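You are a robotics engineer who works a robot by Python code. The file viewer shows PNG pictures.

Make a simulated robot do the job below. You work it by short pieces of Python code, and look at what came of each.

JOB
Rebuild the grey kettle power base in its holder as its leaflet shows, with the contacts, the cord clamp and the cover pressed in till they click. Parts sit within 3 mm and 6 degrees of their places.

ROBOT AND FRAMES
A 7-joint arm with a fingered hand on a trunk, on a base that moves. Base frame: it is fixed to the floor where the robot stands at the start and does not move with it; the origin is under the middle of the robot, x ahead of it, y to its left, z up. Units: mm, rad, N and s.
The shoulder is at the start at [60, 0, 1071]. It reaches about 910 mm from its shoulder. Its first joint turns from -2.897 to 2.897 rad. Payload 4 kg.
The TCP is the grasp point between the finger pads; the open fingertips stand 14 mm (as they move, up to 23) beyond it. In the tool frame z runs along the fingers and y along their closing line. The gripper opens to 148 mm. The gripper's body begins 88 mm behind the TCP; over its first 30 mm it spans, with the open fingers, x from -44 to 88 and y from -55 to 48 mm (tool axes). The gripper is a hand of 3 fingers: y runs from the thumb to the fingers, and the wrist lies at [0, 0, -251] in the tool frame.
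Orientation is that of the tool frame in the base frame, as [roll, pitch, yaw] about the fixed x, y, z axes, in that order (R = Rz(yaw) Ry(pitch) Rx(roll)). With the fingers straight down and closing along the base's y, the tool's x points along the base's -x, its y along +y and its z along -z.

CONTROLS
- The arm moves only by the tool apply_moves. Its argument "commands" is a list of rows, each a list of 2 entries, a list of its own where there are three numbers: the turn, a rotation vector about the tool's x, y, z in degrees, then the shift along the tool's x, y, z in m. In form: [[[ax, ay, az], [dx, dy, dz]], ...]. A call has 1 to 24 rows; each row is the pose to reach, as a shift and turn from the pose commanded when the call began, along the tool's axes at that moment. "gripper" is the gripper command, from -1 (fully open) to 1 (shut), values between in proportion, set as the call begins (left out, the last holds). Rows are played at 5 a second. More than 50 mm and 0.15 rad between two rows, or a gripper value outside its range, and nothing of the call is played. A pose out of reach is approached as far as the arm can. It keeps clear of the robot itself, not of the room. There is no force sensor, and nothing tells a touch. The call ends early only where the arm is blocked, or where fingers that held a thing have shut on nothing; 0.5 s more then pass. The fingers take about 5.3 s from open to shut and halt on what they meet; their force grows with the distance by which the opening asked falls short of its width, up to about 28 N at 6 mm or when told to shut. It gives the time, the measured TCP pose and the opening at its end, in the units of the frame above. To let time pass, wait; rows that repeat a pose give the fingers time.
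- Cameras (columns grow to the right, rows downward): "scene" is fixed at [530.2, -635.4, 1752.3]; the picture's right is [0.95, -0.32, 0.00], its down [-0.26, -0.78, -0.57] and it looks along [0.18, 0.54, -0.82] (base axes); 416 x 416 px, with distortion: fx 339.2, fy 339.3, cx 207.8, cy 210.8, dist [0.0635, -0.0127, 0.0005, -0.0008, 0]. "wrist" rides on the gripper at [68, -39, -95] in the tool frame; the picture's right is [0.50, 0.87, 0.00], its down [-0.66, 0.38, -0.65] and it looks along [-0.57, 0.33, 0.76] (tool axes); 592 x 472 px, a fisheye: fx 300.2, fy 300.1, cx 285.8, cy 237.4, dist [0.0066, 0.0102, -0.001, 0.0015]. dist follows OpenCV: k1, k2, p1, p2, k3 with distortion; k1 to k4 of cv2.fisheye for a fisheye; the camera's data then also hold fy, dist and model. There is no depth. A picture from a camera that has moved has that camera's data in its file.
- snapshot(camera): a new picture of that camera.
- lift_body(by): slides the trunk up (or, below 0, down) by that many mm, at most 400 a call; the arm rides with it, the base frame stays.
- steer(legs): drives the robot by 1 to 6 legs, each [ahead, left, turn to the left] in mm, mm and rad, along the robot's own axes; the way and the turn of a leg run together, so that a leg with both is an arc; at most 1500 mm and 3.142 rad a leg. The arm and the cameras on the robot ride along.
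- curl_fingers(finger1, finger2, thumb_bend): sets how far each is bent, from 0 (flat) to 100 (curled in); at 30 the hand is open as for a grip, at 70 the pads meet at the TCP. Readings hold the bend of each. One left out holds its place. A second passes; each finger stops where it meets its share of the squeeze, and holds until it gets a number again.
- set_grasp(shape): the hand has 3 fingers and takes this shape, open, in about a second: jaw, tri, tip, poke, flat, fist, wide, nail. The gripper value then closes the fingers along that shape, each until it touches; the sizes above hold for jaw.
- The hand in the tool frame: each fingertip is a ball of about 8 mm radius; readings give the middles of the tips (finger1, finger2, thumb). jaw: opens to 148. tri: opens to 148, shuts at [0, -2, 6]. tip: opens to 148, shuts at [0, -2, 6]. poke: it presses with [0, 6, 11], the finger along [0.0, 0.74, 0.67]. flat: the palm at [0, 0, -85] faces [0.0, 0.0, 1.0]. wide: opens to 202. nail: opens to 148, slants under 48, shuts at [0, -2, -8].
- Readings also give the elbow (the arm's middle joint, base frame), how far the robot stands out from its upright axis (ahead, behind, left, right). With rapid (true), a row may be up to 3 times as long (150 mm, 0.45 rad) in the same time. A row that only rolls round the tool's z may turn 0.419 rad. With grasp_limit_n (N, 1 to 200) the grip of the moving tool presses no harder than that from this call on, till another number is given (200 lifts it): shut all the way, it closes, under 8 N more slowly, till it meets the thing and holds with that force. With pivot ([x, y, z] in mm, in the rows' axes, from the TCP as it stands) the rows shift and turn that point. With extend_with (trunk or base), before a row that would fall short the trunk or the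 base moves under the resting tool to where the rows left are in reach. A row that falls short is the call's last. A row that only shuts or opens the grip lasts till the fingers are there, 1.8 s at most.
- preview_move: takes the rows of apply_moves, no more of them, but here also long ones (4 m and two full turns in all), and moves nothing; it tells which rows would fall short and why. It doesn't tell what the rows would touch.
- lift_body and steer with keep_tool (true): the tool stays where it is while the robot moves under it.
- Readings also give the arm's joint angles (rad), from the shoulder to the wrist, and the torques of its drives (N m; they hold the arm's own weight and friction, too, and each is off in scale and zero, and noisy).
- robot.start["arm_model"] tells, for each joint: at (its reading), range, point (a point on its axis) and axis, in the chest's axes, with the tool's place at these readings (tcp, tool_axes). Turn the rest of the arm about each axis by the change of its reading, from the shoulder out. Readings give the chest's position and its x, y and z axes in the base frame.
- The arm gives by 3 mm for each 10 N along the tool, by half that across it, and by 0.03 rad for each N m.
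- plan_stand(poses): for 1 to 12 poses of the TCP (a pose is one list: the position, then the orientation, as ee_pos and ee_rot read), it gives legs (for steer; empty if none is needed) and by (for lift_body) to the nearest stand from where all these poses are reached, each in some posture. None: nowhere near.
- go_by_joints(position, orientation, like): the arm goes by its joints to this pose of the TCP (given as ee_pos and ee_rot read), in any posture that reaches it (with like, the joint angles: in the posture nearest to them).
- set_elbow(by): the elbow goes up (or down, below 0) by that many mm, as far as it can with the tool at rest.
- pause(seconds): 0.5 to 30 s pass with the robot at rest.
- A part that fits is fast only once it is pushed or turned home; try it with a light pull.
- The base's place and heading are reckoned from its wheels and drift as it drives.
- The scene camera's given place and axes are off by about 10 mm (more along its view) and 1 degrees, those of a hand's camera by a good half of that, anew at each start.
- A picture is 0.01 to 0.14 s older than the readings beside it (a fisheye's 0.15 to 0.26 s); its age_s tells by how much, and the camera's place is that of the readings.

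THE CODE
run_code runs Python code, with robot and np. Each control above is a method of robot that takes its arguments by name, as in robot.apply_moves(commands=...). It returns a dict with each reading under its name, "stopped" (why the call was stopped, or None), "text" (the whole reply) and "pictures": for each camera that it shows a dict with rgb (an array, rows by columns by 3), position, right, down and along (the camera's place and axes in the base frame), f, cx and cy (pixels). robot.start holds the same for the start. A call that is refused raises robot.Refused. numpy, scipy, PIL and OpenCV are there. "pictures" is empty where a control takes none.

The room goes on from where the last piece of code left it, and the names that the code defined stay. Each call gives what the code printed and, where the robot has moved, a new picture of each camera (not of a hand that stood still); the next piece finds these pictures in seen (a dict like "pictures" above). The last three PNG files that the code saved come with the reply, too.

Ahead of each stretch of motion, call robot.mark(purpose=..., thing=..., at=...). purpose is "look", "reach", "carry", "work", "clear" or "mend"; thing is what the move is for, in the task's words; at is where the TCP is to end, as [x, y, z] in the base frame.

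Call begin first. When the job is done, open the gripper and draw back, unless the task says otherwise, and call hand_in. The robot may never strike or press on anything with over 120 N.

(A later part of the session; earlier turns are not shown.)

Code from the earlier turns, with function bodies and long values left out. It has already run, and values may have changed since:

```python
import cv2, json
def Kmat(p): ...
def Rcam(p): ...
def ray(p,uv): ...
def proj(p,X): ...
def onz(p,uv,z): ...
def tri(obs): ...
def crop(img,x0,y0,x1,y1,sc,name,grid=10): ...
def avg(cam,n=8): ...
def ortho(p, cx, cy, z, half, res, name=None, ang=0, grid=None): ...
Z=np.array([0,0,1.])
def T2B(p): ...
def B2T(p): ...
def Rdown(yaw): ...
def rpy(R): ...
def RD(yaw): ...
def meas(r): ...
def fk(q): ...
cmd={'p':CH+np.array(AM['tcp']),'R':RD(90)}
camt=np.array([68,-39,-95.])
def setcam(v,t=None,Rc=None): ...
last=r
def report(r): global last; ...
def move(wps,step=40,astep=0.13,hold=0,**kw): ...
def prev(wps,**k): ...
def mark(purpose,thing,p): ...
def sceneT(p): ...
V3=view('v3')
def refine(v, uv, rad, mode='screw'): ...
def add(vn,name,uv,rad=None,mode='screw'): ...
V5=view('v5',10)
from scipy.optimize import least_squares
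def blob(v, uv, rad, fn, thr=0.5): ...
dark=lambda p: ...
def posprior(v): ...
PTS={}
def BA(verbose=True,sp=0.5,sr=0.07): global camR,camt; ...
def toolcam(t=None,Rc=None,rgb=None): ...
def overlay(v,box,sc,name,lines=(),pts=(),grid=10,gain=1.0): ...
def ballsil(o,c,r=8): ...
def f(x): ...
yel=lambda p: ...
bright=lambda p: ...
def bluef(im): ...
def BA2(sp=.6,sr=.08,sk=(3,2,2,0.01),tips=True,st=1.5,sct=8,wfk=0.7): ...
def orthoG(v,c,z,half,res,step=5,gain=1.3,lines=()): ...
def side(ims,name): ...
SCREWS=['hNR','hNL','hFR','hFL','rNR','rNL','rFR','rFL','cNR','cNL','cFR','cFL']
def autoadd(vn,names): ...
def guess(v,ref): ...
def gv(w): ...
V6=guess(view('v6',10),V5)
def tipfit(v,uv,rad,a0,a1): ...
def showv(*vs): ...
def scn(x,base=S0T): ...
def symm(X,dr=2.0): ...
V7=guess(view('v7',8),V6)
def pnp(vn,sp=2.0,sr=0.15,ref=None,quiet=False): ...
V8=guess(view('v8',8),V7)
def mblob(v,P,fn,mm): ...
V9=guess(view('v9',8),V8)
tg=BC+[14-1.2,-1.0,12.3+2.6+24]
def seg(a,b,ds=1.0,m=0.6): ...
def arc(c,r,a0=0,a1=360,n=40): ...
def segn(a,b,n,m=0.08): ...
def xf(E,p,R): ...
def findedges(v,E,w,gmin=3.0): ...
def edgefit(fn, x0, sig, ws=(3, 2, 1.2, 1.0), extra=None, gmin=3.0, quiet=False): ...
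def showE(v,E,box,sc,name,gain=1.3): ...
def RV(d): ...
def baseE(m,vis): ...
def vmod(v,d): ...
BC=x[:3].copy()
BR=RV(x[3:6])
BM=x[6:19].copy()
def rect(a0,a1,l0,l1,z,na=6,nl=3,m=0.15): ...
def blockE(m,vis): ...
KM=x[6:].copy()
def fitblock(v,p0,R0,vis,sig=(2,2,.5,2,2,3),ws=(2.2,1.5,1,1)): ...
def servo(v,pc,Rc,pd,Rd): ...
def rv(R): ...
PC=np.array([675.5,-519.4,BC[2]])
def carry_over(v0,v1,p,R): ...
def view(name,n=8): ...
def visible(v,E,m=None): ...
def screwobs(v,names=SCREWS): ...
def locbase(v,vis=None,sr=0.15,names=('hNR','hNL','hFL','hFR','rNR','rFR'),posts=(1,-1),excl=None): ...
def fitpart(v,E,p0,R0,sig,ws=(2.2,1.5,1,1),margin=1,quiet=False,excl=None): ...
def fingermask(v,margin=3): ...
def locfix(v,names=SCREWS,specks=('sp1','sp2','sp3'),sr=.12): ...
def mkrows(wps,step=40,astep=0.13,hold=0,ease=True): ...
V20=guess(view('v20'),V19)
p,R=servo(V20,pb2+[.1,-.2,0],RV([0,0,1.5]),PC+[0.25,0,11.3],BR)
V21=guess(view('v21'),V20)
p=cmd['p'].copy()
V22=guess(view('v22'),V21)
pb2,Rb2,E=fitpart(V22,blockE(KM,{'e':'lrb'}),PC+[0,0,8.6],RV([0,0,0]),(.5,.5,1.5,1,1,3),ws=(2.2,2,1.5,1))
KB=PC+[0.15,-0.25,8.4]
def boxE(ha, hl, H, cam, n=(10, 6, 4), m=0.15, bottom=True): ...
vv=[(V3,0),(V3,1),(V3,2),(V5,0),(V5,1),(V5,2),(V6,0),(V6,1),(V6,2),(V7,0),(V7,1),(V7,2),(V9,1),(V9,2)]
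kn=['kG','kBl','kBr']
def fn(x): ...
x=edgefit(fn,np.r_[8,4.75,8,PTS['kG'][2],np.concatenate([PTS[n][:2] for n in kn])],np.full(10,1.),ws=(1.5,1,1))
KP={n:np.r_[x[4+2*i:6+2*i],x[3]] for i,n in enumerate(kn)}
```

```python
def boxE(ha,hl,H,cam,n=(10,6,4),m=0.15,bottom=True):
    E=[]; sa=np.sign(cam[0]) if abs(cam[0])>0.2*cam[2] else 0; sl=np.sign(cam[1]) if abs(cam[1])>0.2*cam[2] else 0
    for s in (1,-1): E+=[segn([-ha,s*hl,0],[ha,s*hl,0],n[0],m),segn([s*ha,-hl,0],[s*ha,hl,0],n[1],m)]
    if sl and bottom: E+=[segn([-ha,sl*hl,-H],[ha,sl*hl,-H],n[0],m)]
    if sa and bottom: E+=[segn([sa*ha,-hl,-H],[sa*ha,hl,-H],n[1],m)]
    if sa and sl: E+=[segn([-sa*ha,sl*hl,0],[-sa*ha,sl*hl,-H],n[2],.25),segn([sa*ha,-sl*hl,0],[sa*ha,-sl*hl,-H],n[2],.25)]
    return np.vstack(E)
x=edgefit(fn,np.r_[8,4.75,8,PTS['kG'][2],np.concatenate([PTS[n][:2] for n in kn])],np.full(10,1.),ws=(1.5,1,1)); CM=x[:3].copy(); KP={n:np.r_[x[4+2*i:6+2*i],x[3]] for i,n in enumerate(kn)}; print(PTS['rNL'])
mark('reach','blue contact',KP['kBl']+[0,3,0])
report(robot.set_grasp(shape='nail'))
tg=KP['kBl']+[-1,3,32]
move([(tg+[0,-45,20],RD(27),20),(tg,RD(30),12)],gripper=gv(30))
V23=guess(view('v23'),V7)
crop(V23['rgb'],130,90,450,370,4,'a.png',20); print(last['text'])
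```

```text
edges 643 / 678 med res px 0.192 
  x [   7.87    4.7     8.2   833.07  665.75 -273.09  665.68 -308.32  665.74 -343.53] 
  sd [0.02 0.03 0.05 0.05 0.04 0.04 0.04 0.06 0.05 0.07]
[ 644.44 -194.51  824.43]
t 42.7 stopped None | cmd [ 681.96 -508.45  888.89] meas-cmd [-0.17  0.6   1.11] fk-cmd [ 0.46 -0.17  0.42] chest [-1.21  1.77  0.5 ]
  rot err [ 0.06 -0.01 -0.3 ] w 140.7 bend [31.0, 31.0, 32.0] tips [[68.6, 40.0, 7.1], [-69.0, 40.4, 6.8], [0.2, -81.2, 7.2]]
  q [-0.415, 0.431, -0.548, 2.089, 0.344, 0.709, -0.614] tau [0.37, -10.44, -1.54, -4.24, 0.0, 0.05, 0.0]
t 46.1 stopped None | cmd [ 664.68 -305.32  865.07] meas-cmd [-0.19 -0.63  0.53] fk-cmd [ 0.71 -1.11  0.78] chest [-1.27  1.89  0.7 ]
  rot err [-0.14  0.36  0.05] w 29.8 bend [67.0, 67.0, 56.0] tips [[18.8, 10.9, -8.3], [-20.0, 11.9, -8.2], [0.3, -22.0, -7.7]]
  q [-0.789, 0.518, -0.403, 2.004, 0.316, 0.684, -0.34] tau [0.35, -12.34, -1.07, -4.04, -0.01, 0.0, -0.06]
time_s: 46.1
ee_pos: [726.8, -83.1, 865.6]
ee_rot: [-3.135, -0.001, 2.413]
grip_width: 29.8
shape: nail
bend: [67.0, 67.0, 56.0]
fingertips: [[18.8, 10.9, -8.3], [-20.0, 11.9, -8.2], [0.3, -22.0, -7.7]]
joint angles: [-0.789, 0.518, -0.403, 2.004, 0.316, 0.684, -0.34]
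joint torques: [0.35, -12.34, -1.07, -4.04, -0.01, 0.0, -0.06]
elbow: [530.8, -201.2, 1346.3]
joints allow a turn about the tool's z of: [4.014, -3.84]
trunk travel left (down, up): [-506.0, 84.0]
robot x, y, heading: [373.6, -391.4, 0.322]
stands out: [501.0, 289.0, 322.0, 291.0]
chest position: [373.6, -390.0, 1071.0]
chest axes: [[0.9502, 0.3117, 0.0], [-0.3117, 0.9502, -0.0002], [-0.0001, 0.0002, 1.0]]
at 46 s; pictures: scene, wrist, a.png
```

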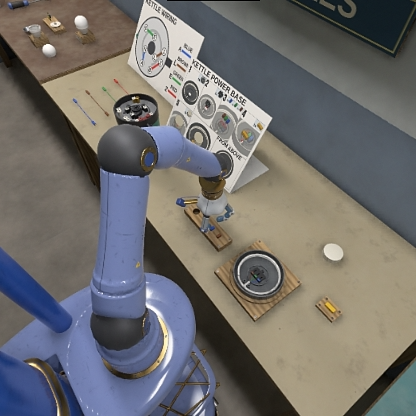

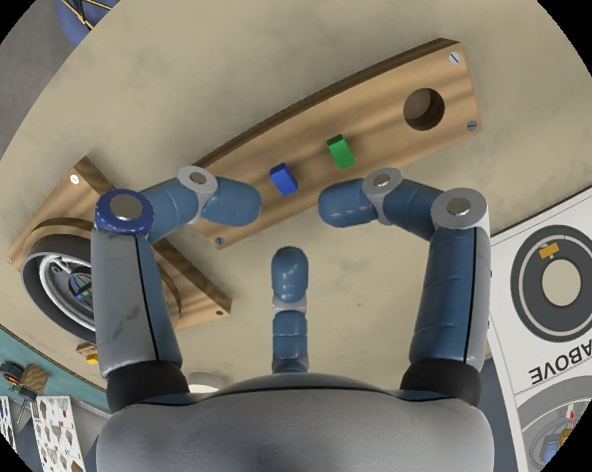

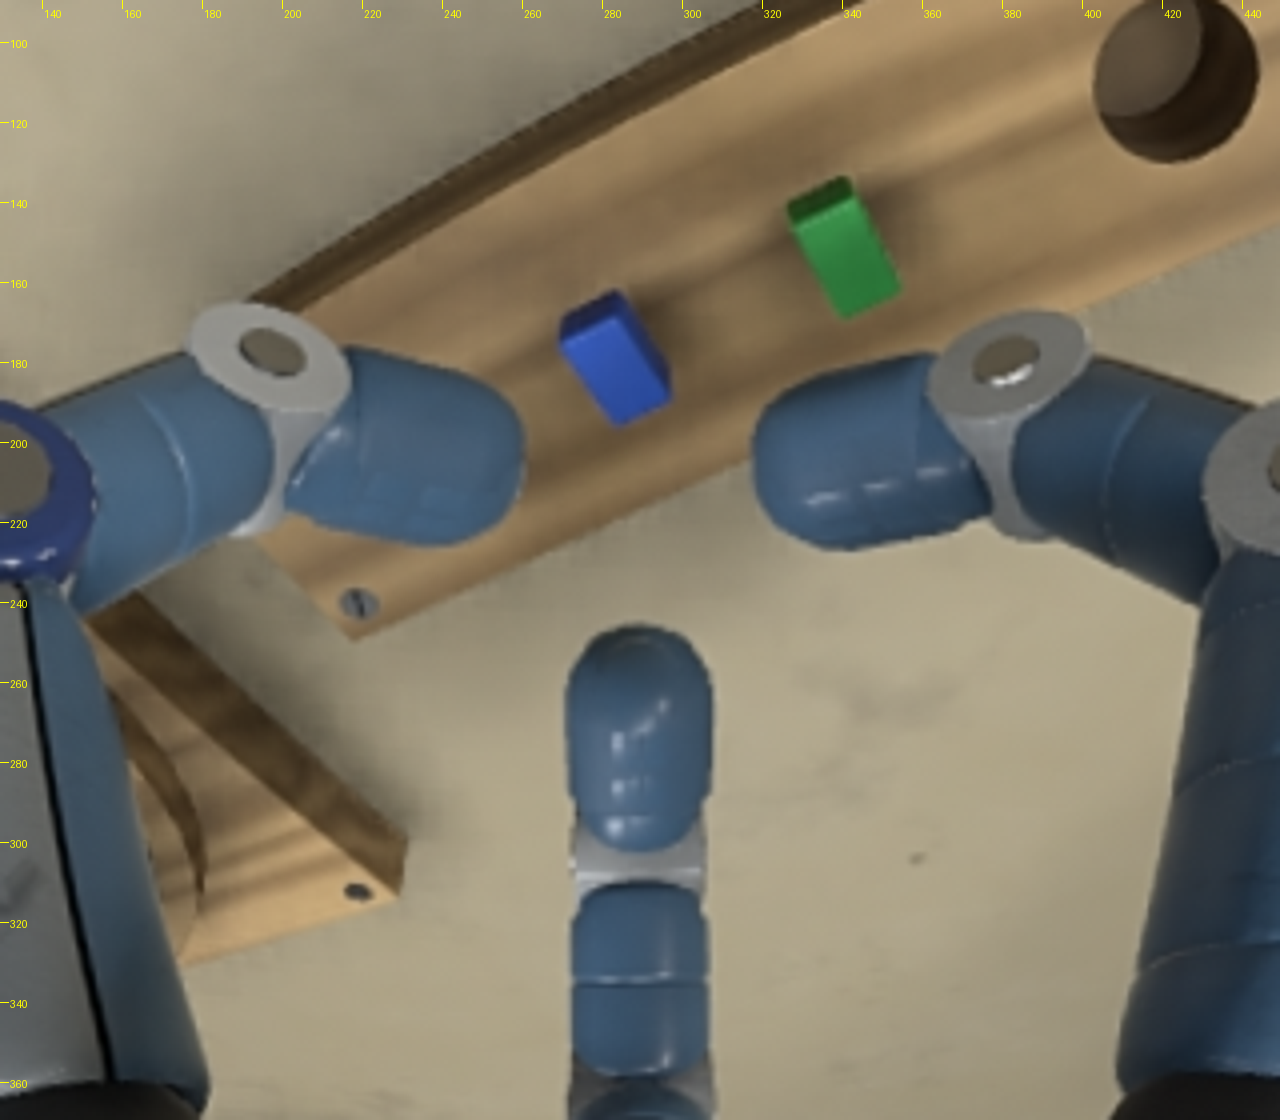

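```python
tc=toolcam()
ANG=[np.pi/6,5*np.pi/6,-np.pi/2]
def onside(uv,i,off):
    an=ANG[i]; e=np.array([np.cos(an),np.sin(an),0]); nrm=np.array([-np.sin(an),np.cos(an),0]); nrm*=np.sign(camt@nrm); d=ray(tc,uv); X=camt+d*((off-camt@nrm)/(d@nrm)); return np.array([X@e,X[2]])
for nm,v,i,uv in [('nail F1',V23,0,(381.8,180.5)),('nail T',V23,2,(197,178.7)),('v8 F1',V8,0,(342,188)),('v8 T',V8,2,(204,182.5)),('v5 F1',V5,0,(410.7,162.6)),('v5 T',V5,2,(180.2,173.2))]:
    X=v['tips'][i]; j=onside(uv,i,9.3); d=np.array([np.hypot(X[0],X[1]),X[2]])-j; print(nm,'joint',j,'tip',np.hypot(X[0],X[1]).round(1),X[2],'len',np.linalg.norm(d).round(1),'deg below horiz',np.degrees(np.arctan2(d[1],-d[0])).round(1))
def domeE(i,r,z,phi,a,c,o,ext=0):
    an=ANG[i]; e=np.array([np.cos(an),np.sin(an),0]); n=np.array([-np.sin(an),np.cos(an),0]); ph=np.radians(phi)
    ax=-e*np.cos(ph)+Z*np.sin(ph); b=np.cross(ax,n); M=np.array([ax*c,n*a,b*a]).T; C=e*r+Z*z
    oo=np.linalg.solve(M,o-C); D=np.linalg.norm(oo); u=oo/D; e1=np.array([1.,0,0])-u*u[0]; e1/=np.linalg.norm(e1); e2=np.cross(u,e1)
    t=np.radians(np.linspace(-88,88,30)); P=u/D+np.sqrt(1-1/D**2)*(np.outer(np.cos(t),e1)+np.outer(np.sin(t),e2)); T=-np.outer(np.sin(t),e1)+np.outer(np.cos(t),e2)
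    T=T@M.T; E=np.c_[P@M.T+C,T/np.linalg.norm(T,axis=1)[:,None]]
    s=np.cross(ax,o-C); s/=np.linalg.norm(s)
    if ext: E=np.vstack([E]+[segn(C+k*a*s,C+k*a*s-ax*ext,5) for k in (1,-1)])
    return E
t23=toolcam(rgb=V23['rgb'])
def fn(x): return [(t23,np.vstack([domeE(i,x[2+3*i],x[3+3*i],x[4+3*i],x[0],x[1],camt,6) for i in range(3)]))]
x=edgefit(fn,[9.3,8.5,24,-8,0,25,-8,0,24,-8,0],[1,2,2,2,15,2,2,15,2,2,15],ws=(4,3,2,1.5))
showE(t23,fn(x)[0][1],(170,150,410,320),5,'a.png');
```

```text
nail F1 joint [ 44.2  -17.34] tip 21.7 -8.3 len 24.2 deg below horiz 21.9
nail T joint [ 44.93 -16.09] tip 22.0 -7.7 len 24.4 deg below horiz 20.1
v8 F1 joint [ 28.91 -10.86] tip 10.5 4.2 len 23.8 deg below horiz 39.3
v8 T joint [ 41.96 -16.55] tip 32.3 6.7 len 25.2 deg below horiz 67.4
v5 F1 joint [ 57.3  -14.32] tip 43.0 5.9 len 24.7 deg below horiz 54.8
v5 T joint [ 51.46 -17.17] tip 44.2 6.3 len 24.6 deg below horiz 72.8
edges 120 / 120 med res px 0.183 
  x [ 9.41  9.57 24.27 -7.64 19.95 25.68 -5.87 17.19 24.91 -6.92 19.41] 
  sd [ 0.04  0.32  0.25  0.13  1.76  0.73  0.81 18.12  0.24  0.13  1.77]
at 46 s; pictures: a.png
```

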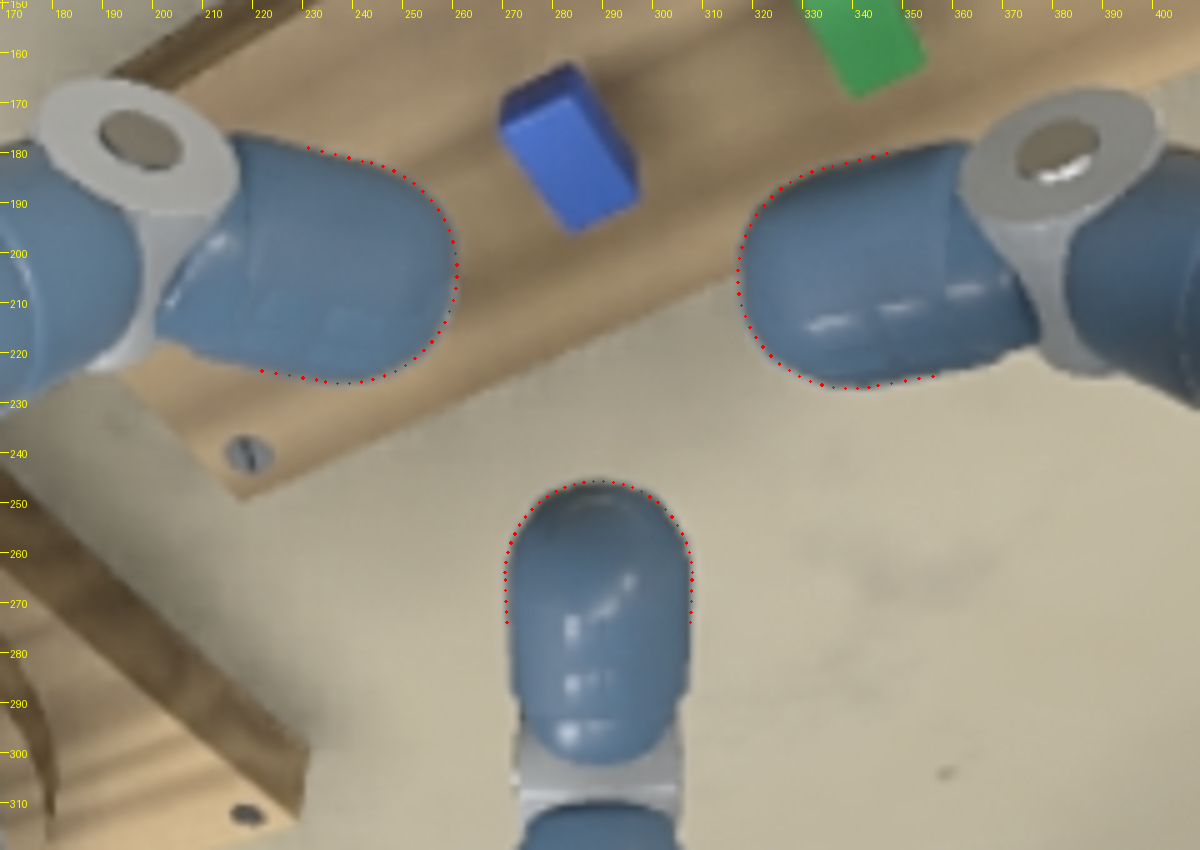

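```python
def fingermask(v,margin=3):
    tc=toolcam(); m=np.zeros((472,592),np.uint8)
    for i,X in enumerate(v['tips']):
        an=ANG[i]; e=np.array([np.cos(an),np.sin(an),0]); r=np.hypot(X[0],X[1]); nail=X[2]<-3; z=(-7.2 if abs(X[2]+8)<2 else X[2]) if nail else (5.5 if abs(X[2]-5.5)<2.5 else X[2])
        tip=e*(r+2.5)+[0,0,z]; k=np.clip((r-8)/75,0,1); ph=np.radians(20 if nail else (39+38*k if i<2 else 58+25*k))
        j2=tip+22*(e*np.cos(ph)-Z*np.sin(ph))
        for s in np.linspace(0,1,12):
            c=tip+(j2-tip)*s; uv=proj(tc,c); cv2.circle(m,(int(round(uv[0])),int(round(uv[1]))),int((9.4+2*s**3)/np.linalg.norm(c-camt)*300+margin),1,-1)
        dx=(150+60*k*1.8 if nail else 112+75*min(1,k*1.6)); k1=[(289+dx,210),(290,335),(289-dx-8,212)][i]
        cv2.line(m,(int(uv[0]),int(uv[1])),(int(k1[0]),k1[1]),1,2*([30,20,32][i]+margin))
        cv2.line(m,(int(k1[0]),k1[1]+15),[(440,385),(291,385),(147,385)][i],1,2*([42,22,42][i]+margin))
    m[368:]=1; return m
def findscrews(v,names,srch=14):
    # search a common image shift first, then refine
    m=fingermask(v,6); f=v['rgb'][...,2]/np.maximum(v['rgb'][...,0],1); out=[]; o=v['position']
    for n in names:
        P=PTS[n]; rad=3.5/np.linalg.norm(P-o)*300
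        if rad<2.6 or not visible(v,P[None],m)[0]: continue
        t=(BC[2]+BM[10]-o[2])/(P[2]-o[2])
        if any(np.linalg.norm((o+(P-o)*tt)[:2]-BC[:2])<80 for tt in np.linspace(t,1,6)): continue
        im=ortho(v,P[0],P[1],P[2],10,0.2).astype(np.float32); f=im[...,2]/np.maximum(im[...,0],1); f=np.clip((f-np.percentile(f,30))/0.3,0,1)
        g=(np.arange(55)-27)*.2; rr=np.hypot(*np.meshgrid(g,g)); k=(rr<3.4)/np.sum(rr<3.4)-((rr>3.9)&(rr<5.4))/np.sum((rr>3.9)&(rr<5.4))
        c=cv2.filter2D(f,-1,k.astype(np.float32))[25:75,25:75]; iy,ix=np.unravel_index(c.argmax(),c.shape)
        if c.max()<.45: continue
        w=np.clip(c-c.max()*.93,0,None); Y,X=np.mgrid[:50,:50]; iy=(w*Y).sum()/w.sum(); ix=(w*X).sum()/w.sum()
        out.append((n,P,proj(v,P+[-(iy+25-49.5)*.2,-(ix+25-49.5)*.2,0])))
    return out
def locfix(v,names=SCREWS,sr=.15,sp=2):
    w0=dict(v)
    for it in range(2):
        ob=findscrews(v,names)
        s=least_squares(lambda x:np.r_[np.concatenate([(proj(vmod(w0,x),P)-u)/.3 for _,P,u in ob]),x[:3]/sp,x[3:]/sr],np.zeros(6),loss='soft_l1',f_scale=2); v.update(vmod(w0,s.x))
    print('hand',v['p'],'p-cmd',v['p']-v['cmd'][0],'p-fk',v['p']-posprior(v)[0],'rot-cmd',rv(v['R']@v['cmd'][1].T),{n:round(float(np.linalg.norm(proj(v,P)-u)),2) for n,P,u in ob}); return ob
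def fitbox(v,dims,p0,R0,sig,ws=(2.2,1.5,1,1),margin=1,bottom=True,**k):
    return fitpart(v,boxE(*dims,R0.T@(v['position']-p0),n=(16,10,5),m=.1,bottom=bottom),p0,R0,sig,ws,margin,**k)
locfix(V23)
pk,Rk,E=fitbox(V23,CM,KP['kBl'],np.eye(3),(1,1,.1,.5,.5,2))
off=V23['p']-V23['cmd'][0]
tg=np.r_[pk[:2]+[7.5,0],831.0]-off; print(tg)
move([(tg+[0,0,14],RD(0),12),(tg,None,7)],gripper=gv(37))
V24=guess(view('v24'),V23); locfix(V24)
pk,Rk,E=fitbox(V24,CM,KP['kBl'],np.eye(3),(1,1,.1,.5,.5,2)); print('in tool',V24['R'].T@(pk-V24['p']))
showE(V24,E,(170,130,410,320),5,'a.png');
```

```text
hand [ 666.16 -305.34  864.92] p-cmd [ 1.48 -0.02 -0.15] p-fk [ 1.04  0.95 -0.86] rot-cmd [-0.12  0.14 -0.05] {'hNR': 0.12, 'hNL': 0.68, 'rNL': 0.17, 'rFR': 0.53, 'rFL': 0.11}
edges 86 / 88 med res px 0.191 
  x [-0.26  0.17 -0.08  0.48  0.01 -0.32] 
  sd [0.09 0.06 0.15 0.52 0.41 0.52]
[ 671.43 -308.13  831.15]
t 48.2 stopped None | cmd [ 671.43 -308.13  831.15] meas-cmd [-0.83 -1.3   1.45] fk-cmd [ 0.28 -0.4   1.75] chest [-1.21  1.77  0.3 ]
  rot err [-0.06  0.09  0.03] w 35.7 bend [64.0, 64.0, 53.0] tips [[23.1, 13.4, -8.4], [-23.5, 13.0, -8.0], [-0.1, -27.2, -7.7]]
  q [-0.848, 0.625, -0.494, 1.998, 0.489, 0.637, 0.031] tau [0.15, -12.93, -1.66, -3.68, -0.07, -0.01, -0.01]
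hand [ 671.77 -308.38  832.  ] p-cmd [ 0.34 -0.24  0.85] p-fk [ 0.39  0.43 -0.81] rot-cmd [-0.11 -0.1   0.04] {'rNR': 0.13, 'rFR': 0.24, 'rFL': 0.07}
edges 88 / 88 med res px 0.095 
  x [ 0.29 -0.64 -1.11 -0.1   1.21 -0.67] 
  sd [0.12 0.23 0.37 0.36 0.55 0.49]
in tool [-0.58 -5.81  0.03]
at 48 s; pictures: scene, wrist, a.png
```

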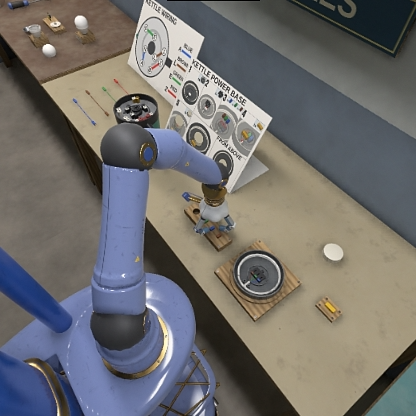

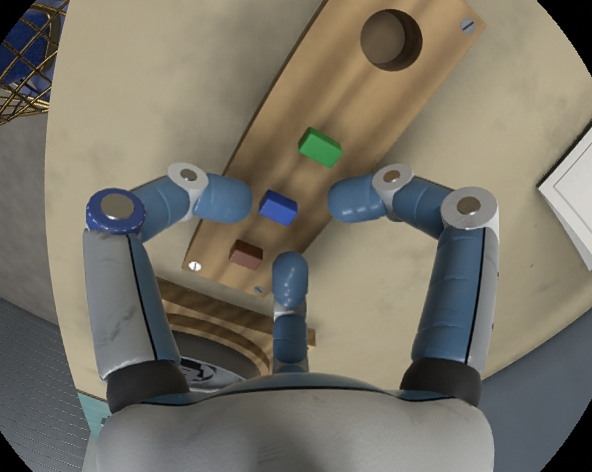

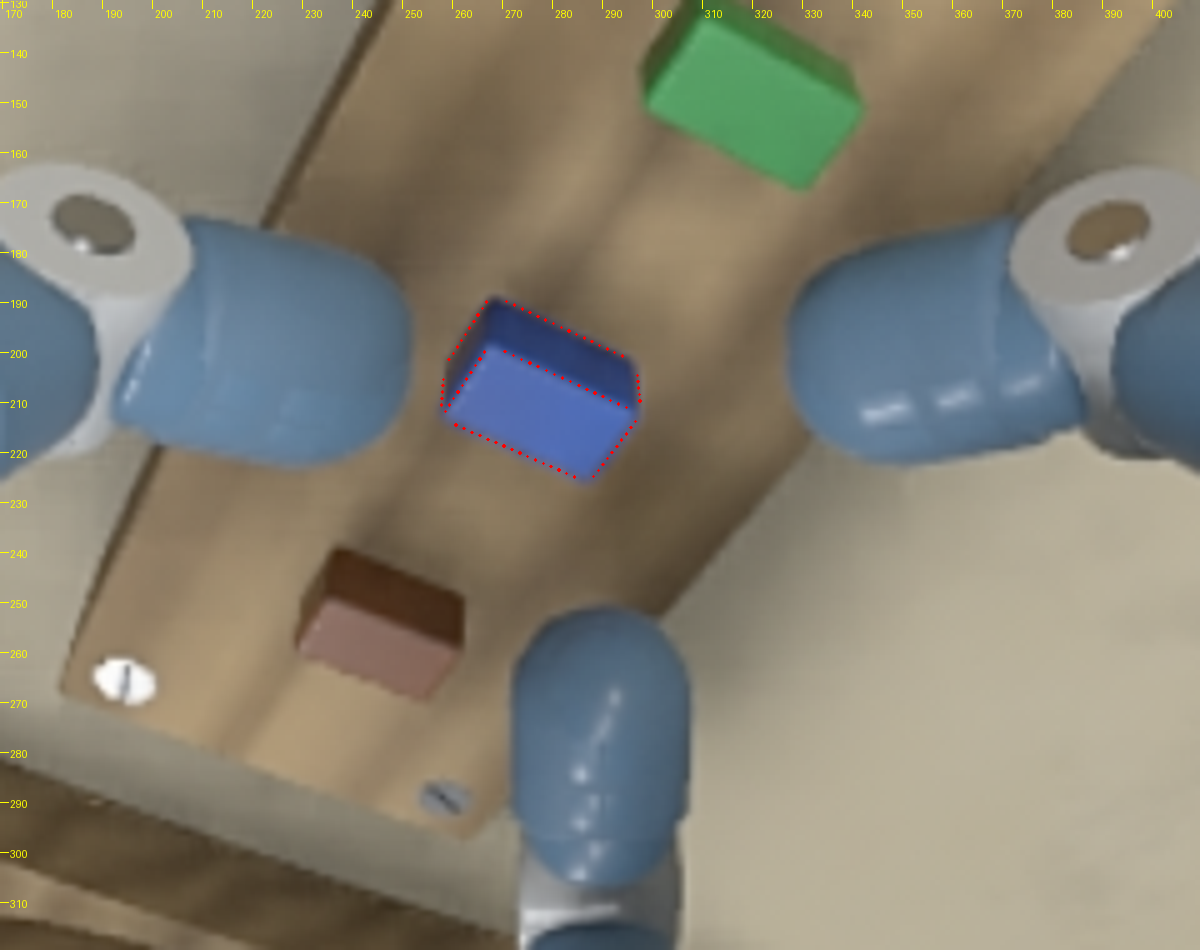

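```python
def edgefit(fn,x0,sig,ws=(3,2,1.2,1.0),extra=None,gmin=3.0,quiet=False,xinit=None):
    x0=np.array(x0,float); x=x0.copy() if xinit is None else np.array(xinit,float); sig=np.array(sig,float)
    rob=lambda r:np.sign(r)*1.5*np.sqrt(np.log1p((r/1.5)**2))
    for w in ws:
        M=[findedges(v,E,w,gmin) for v,E in fn(x)]
        def res(x):
            r=[rob((((proj(v,E[:,:3])-q)*n).sum(1))[ok]/0.4) for (v,E),(q,n,ok) in zip(fn(x),M)]
            return np.concatenate(r+[(x-x0)/sig]+([rob(extra(x))] if extra else []))
        s=least_squares(res,x,x_scale=np.minimum(sig,1)); x=s.x
    N=sum(m[2].sum() for m in M); sd=np.sqrt(np.diag(np.linalg.pinv(s.jac.T@s.jac)))
    if not quiet: print('edges',N,'/',sum(len(m[2]) for m in M),'med res px',round(float(np.median(np.abs(s.fun[:N]))*.4),3),'\n  x',x,'\n  sd',sd)
    return x
vv=[(V23,0),(V23,1),(V24,0),(V24,1),(V24,2),(V7,0),(V7,1),(V9,1)]
def fn(x): return [(v,xf(boxE(*x[:3],v['position']-PTS[kn[i]]),np.r_[x[4+2*i:6+2*i],x[3]],np.eye(3))) for v,i in vv]
x=edgefit(fn,np.r_[CM,KP['kG'][2],np.concatenate([KP[n][:2] for n in kn])],np.full(10,1.),ws=(1.5,1,1)); CM=x[:3].copy(); KP={n:np.r_[x[4+2*i:6+2*i],x[3]] for i,n in enumerate(kn)}
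off=V24['p']-V24['cmd'][0]
tg=np.r_[KP['kBl'][:2]+[7.5,0],825.8]-off; print(tg)
move([(tg,None,2.5)])
V25=guess(view('v25'),V24); locfix(V25)
pk,Rk,E=fitbox(V25,CM,KP['kBl'],np.eye(3),(1,1,.1,.5,.5,2)); print('in tool',V25['R'].T@(pk-V25['p']))
showE(V25,E,(170,130,410,320),5,'a.png');
```

```text
edges 405 / 416 med res px 0.187 
  x [   7.79    4.6     8.3   833.1   665.51 -272.98  665.52 -308.18  665.52 -343.4 ] 
  sd [0.02 0.02 0.06 0.06 0.04 0.03 0.04 0.04 0.05 0.08]
[ 672.68 -307.94  824.95]
t 49.4 stopped None | cmd [ 672.68 -307.94  824.95] meas-cmd [-0.29  0.76  0.75] fk-cmd [ 0.18 -1.33  0.83] chest [-1.21  1.77  0.3 ]
  rot err [-0.06  0.09  0.15] w 35.7 bend [64.0, 64.0, 53.0] tips [[23.1, 13.4, -8.4], [-23.5, 13.0, -8.0], [-0.1, -27.2, -7.7]]
  q [-0.836, 0.642, -0.482, 1.995, 0.497, 0.623, 0.021] tau [0.4, -12.28, -1.61, -3.97, 0.03, 0.02, 0.04]
hand [ 673.04 -308.57  824.56] p-cmd [ 0.36 -0.63 -0.39] p-fk [ 0.32  0.07 -1.19] rot-cmd [-0.15 -0.1   0.13] {'rNR': 0.05, 'rFR': 0.03, 'rFL': 0.02}
edges 88 / 88 med res px 0.099 
  x [ 0.11  0.04 -0.02 -0.39  0.59 -0.61] 
  sd [0.05 0.07 0.1  0.34 0.35 0.43]
in tool [ 0.42 -7.39 -8.53]
at 49 s; pictures: scene, wrist, a.png
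```

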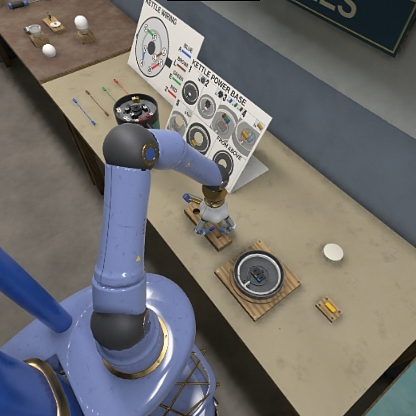

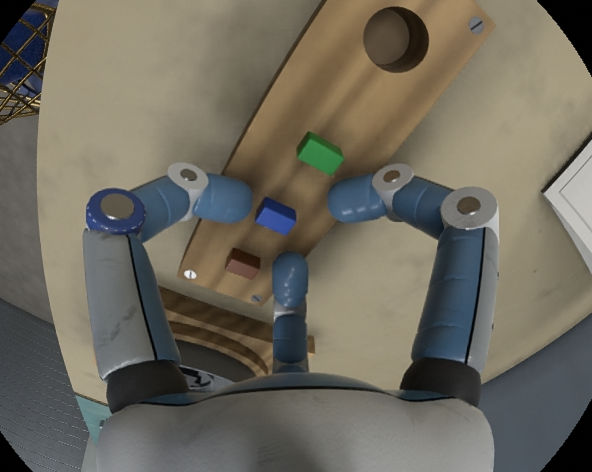

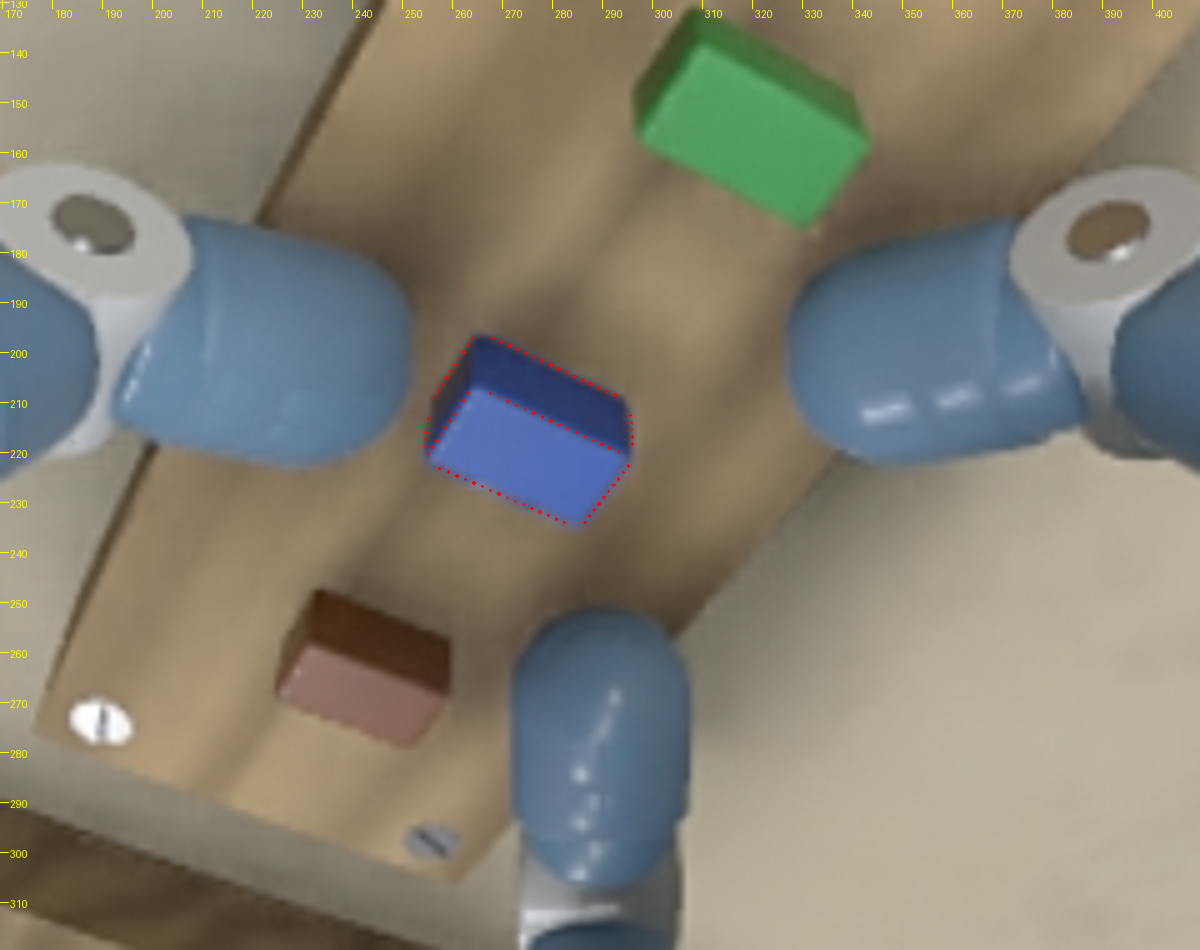

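```python
move([(cmd['p']+[0,0.3,-0.7],None)],hold=2,gripper=1,grasp_limit_n=6)
V26=guess(view('v26'),V25); locfix(V26)
pk,Rk,E=fitbox(V26,CM,KP['kBl'],np.eye(3),(1,1,.3,3,3,3)); print('in tool',V26['R'].T@(pk-V26['p']))
showE(V26,E,(210,170,360,290),8,'a.png');
```

```text
t 52.0 stopped None | cmd [ 672.68 -307.64  824.25] meas-cmd [-0.25 -0.39  1.75] fk-cmd [ 1.18 -0.19  1.53] chest [-1.24  1.67  0.3 ]
  rot err [-0.06  0.09  0.15] w 12.3 bend [74.0, 73.0, 56.0] tips [[6.8, 4.9, -7.8], [-9.2, 6.1, -7.8], [0.2, -20.9, -6.2]]
  q [-0.838, 0.644, -0.482, 1.991, 0.497, 0.623, 0.023] tau [-0.39, -12.41, -1.29, -3.76, 0.12, 0.08, 0.01]
hand [ 673.33 -307.74  824.21] p-cmd [ 0.65 -0.1  -0.03] p-fk [-0.1   0.15 -1.63] rot-cmd [-0.13 -0.15  0.11] {'rNR': 0.09, 'rFR': 0.07, 'rFL': 0.03}
edges 45 / 45 med res px 0.096 
  x [-0.78  0.02 -0.01  0.96 -2.1  -2.91] 
  sd [0.19 0.18 0.26 0.51 2.4  1.62]
in tool [-0.42 -8.57 -8.89]
at 52 s; pictures: scene, wrist, a.png
```

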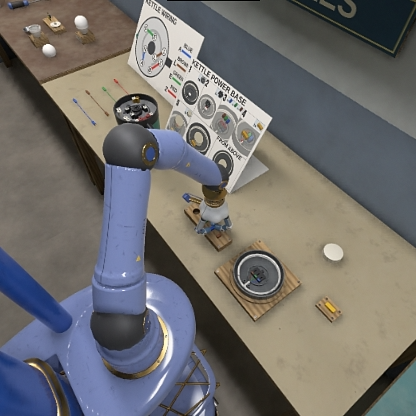

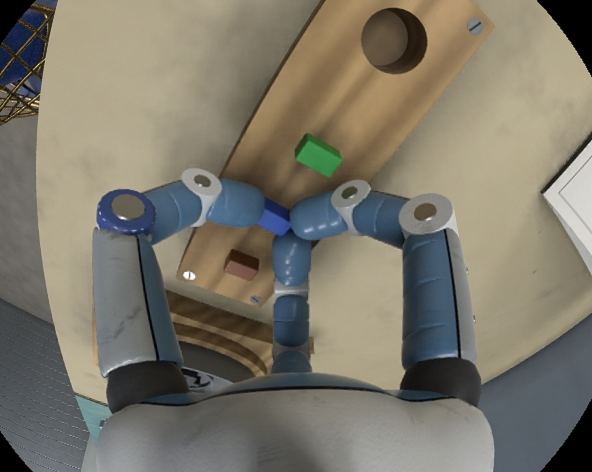

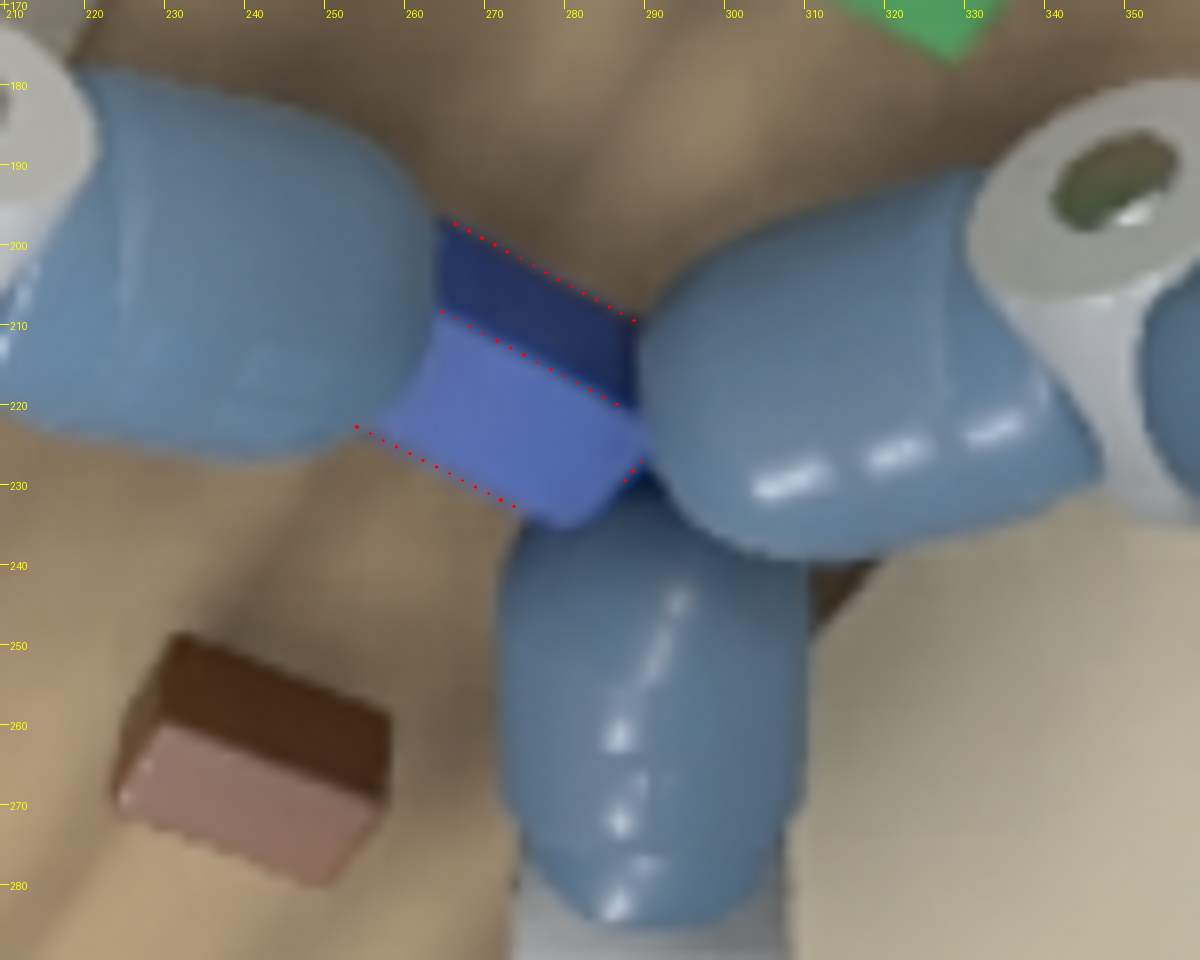

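```python
mark('carry','blue contact',KB+[8,-13.6,0])
move([(cmd['p']+[0,0,9],None,3),(cmd['p']+[0,0,18],None,5)])
V27=guess(view('v27'),V26); locfix(V27)
pk,Rk,E=fitbox(V27,CM,*carry_over(V26,V27,pk,Rk),(1,1,.5,4,4,5),ws=(4,3,2,1.2)); print('in tool',V27['R'].T@(pk-V27['p']),rv(Rk))
showE(V27,E,(210,160,360,280),8,'a.png');
```

```text
t 53.8 stopped None | cmd [ 672.68 -307.64  842.25] meas-cmd [-0.1   0.4   1.25] fk-cmd [ 0.26 -0.31  0.74] chest [-1.18  1.86  0.3 ]
  rot err [-0.06  0.09  0.15] w 12.1 bend [74.0, 73.0, 56.0] tips [[6.8, 4.9, -7.8], [-9.4, 7.1, -6.3], [-0.5, -20.5, -8.1]]
  q [-0.857, 0.606, -0.506, 1.99, 0.468, 0.663, 0.049] tau [-0.05, -12.31, -1.92, -4.19, -0.02, 0.07, 0.0]
hand [ 673.33 -307.05  842.07] p-cmd [ 0.65  0.59 -0.17] p-fk [ 0.5   0.69 -1.07] rot-cmd [-0.15 -0.09  0.13] {'rNR': 0.06, 'rFR': 0.14, 'rFL': 0.05}
edges 44 / 46 med res px 0.108 
  x [ 0.05 -0.25 -0.26  3.97 -1.5  -1.47] 
  sd [0.24 0.26 0.38 0.61 3.22 2.23]
in tool [-0.67 -8.52 -8.63] [ 4.92 -3.45 -4.42]
at 54 s; pictures: scene, wrist, a.png
```

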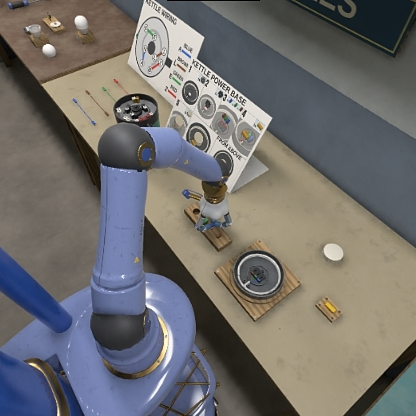

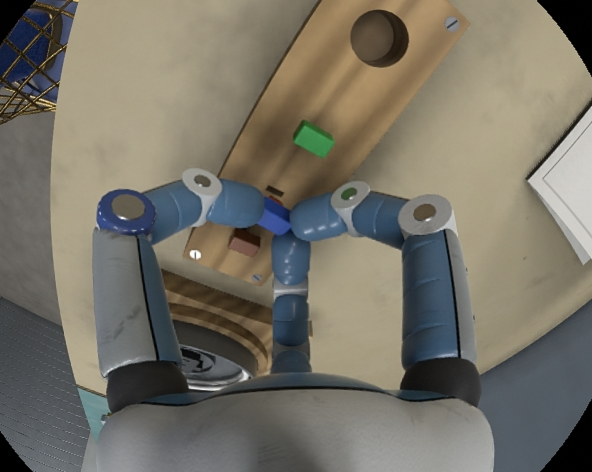

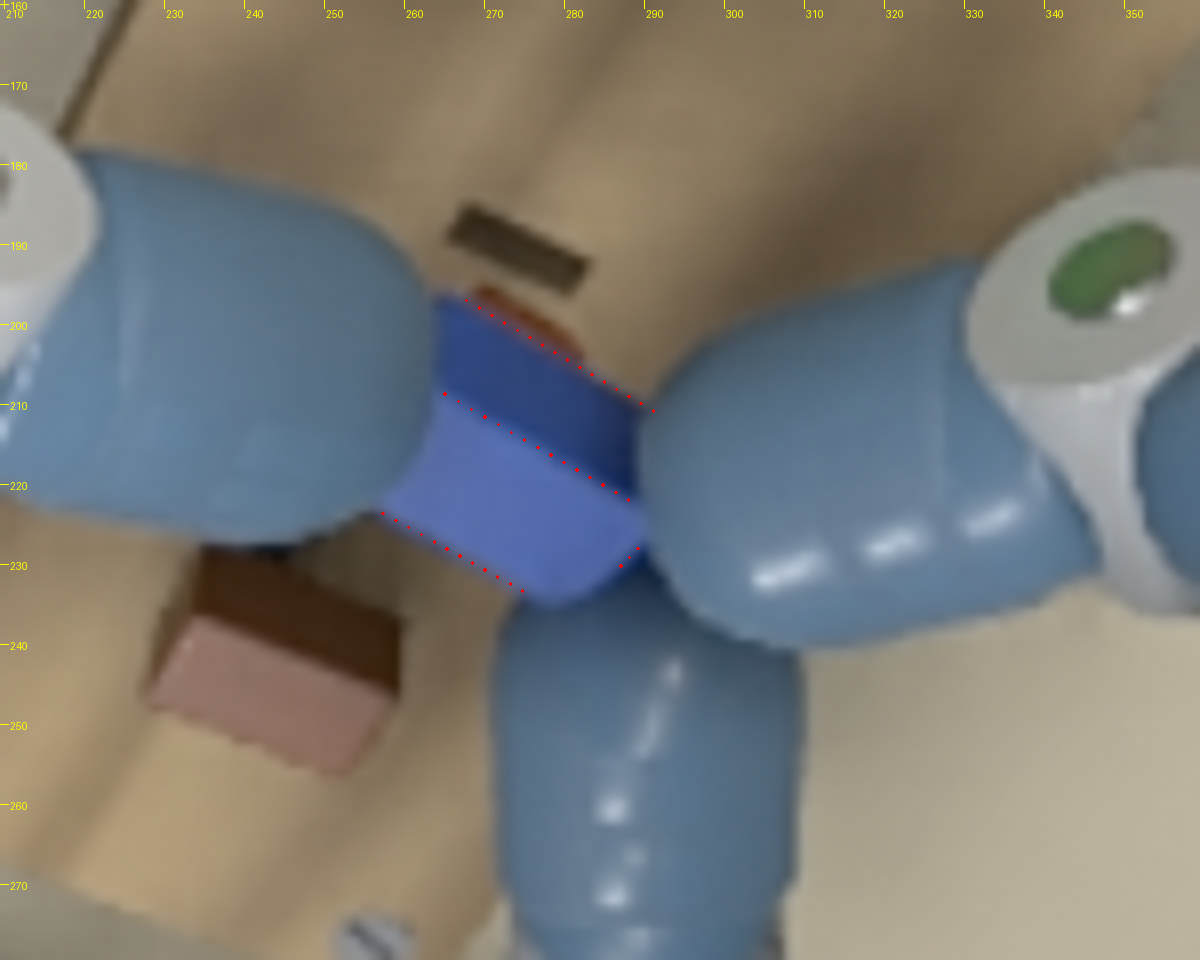

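```python
report(robot.pause(seconds=1.0))
V28=guess(view('v28'),V27); locfix(V28)
pk,Rk,E=fitbox(V28,CM,*carry_over(V27,V28,pk,Rk),(1,1,.5,4,4,5),ws=(3,2,1.2)); print('in tool',V28['R'].T@(pk-V28['p']),rv(Rk))
side([crop(v['rgb'],250,180,305,245,12,'t.png') for v in (V27,V28)],'a.png')
orthoG(V28,KP['kBl'],824.6,10,.03,2).save('t.png')
```

```text
t 54.8 stopped None | cmd [ 672.68 -307.64  842.25] meas-cmd [-0.13  0.3   1.15] fk-cmd [ 0.26 -0.31  0.74] chest [-1.21  1.77  0.3 ]
  rot err [-0.06  0.09  0.15] w 12.4 bend [74.0, 73.0, 56.0] tips [[7.6, 4.9, -8.9], [-8.9, 6.0, -7.7], [-0.5, -20.5, -8.1]]
  q [-0.857, 0.606, -0.506, 1.99, 0.468, 0.663, 0.049] tau [0.15, -12.4, -1.85, -4.0, -0.04, 0.05, -0.01]
hand [ 673.42 -307.16  841.99] p-cmd [ 0.73  0.48 -0.26] p-fk [ 0.59  0.61 -1.12] rot-cmd [-0.16 -0.09  0.11] {'rNR': 0.11, 'rFR': 0.11, 'rFL': 0.02}
edges 47 / 49 med res px 0.099 
  x [ 0.45 -0.26  0.02  2.04 -1.22 -0.12] 
  sd [0.21 0.25 0.35 0.63 3.03 2.01]
in tool [-0.93 -8.07 -8.65] [ 7.   -4.6  -4.57]
at 55 s; pictures: scene, wrist, a.png, t.png
```

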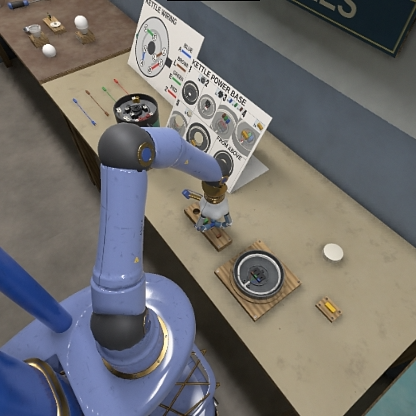

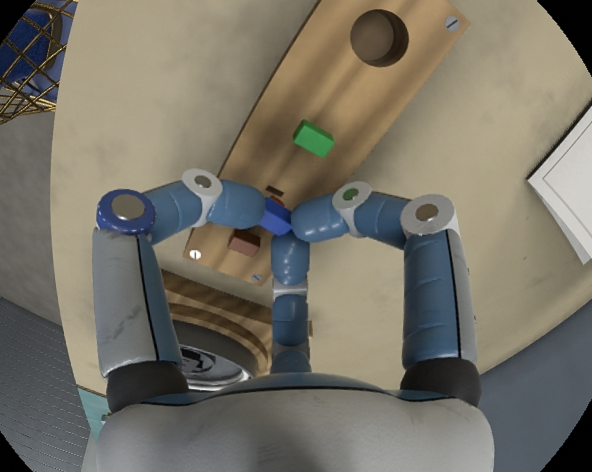

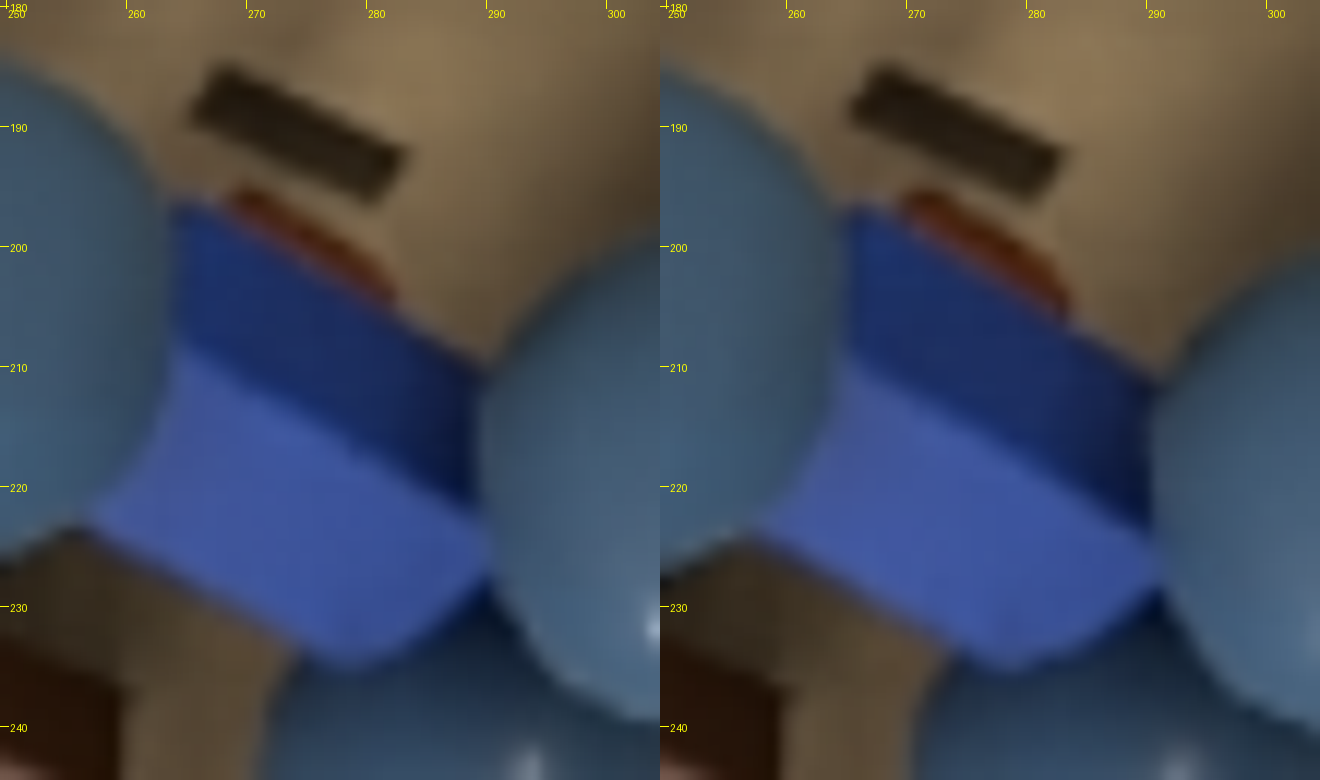

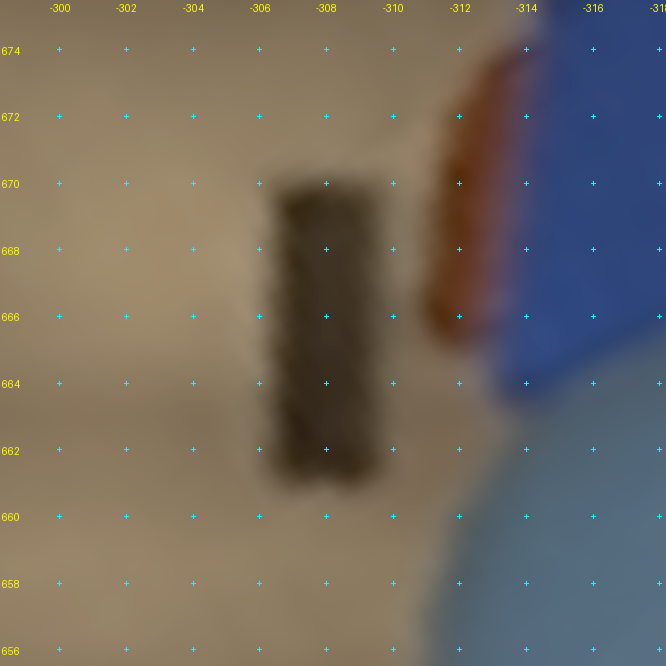

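```python
def contactE(L,ba=4.0,bt=0.8,head=(-5.5,4.5),side=1):
    ha,hl,H=CM
    return np.vstack([segn([head[0],hl,0],[head[1],hl,0],12,0),segn([head[0],hl,-H],[head[1],hl,-H],12,0),segn([-6,-hl,0],[3,-hl,0],12,0),segn([ha,-2,0],[ha,2.5,0],6,0),
       segn([-ba+.8,bt,-H-L],[ba-.8,bt,-H-L],10,0),segn([-ba,bt,-H-L+.3],[-ba,bt,-H-L+1.2],3,0),segn([ba,bt,-H-L+.5],[ba,bt,-H-L+2],4,0)])
for v in (V27,V28):
  for L0 in (8,10):
    p0=v['p']+v['R']@[-0.8,-8.2,-8.65]
    fn=lambda x:[(v,xf(contactE(x[6],x[7]),p0+x[:3],RV(x[3:6])))]
    x=edgefit(fn,[0,0,0,6,-3,-5,L0,3.8],[1,1,.4,4,4,4,3,.5],ws=(2.5,1.5,1.2,1))
showE(v,fn(x)[0][1],(250,180,305,245),16,'a.png');
```

```text
edges 57 / 59 med res px 0.1 
  x [-0.16  0.   -0.18  5.08 -0.77 -5.96  8.03  3.82] 
  sd [0.19 0.23 0.33 0.58 0.74 0.82 0.24 0.09]
edges 56 / 59 med res px 0.156 
  x [-0.25  0.   -0.2   4.99 -2.61 -4.44 10.66  3.18] 
  sd [0.18 0.23 0.33 0.58 0.62 0.79 0.29 0.1 ]
edges 57 / 59 med res px 0.105 
  x [ 0.16 -0.11  0.03  7.23 -1.16 -6.75  7.96  3.89] 
  sd [0.2  0.23 0.33 0.57 0.79 0.86 0.22 0.1 ]
edges 55 / 59 med res px 0.108 
  x [ 0.28 -0.14 -0.01  7.38  0.39 -7.72 10.07  3.25] 
  sd [0.2  0.23 0.33 0.57 0.75 0.88 0.25 0.1 ]
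at 55 s; pictures: a.png
```

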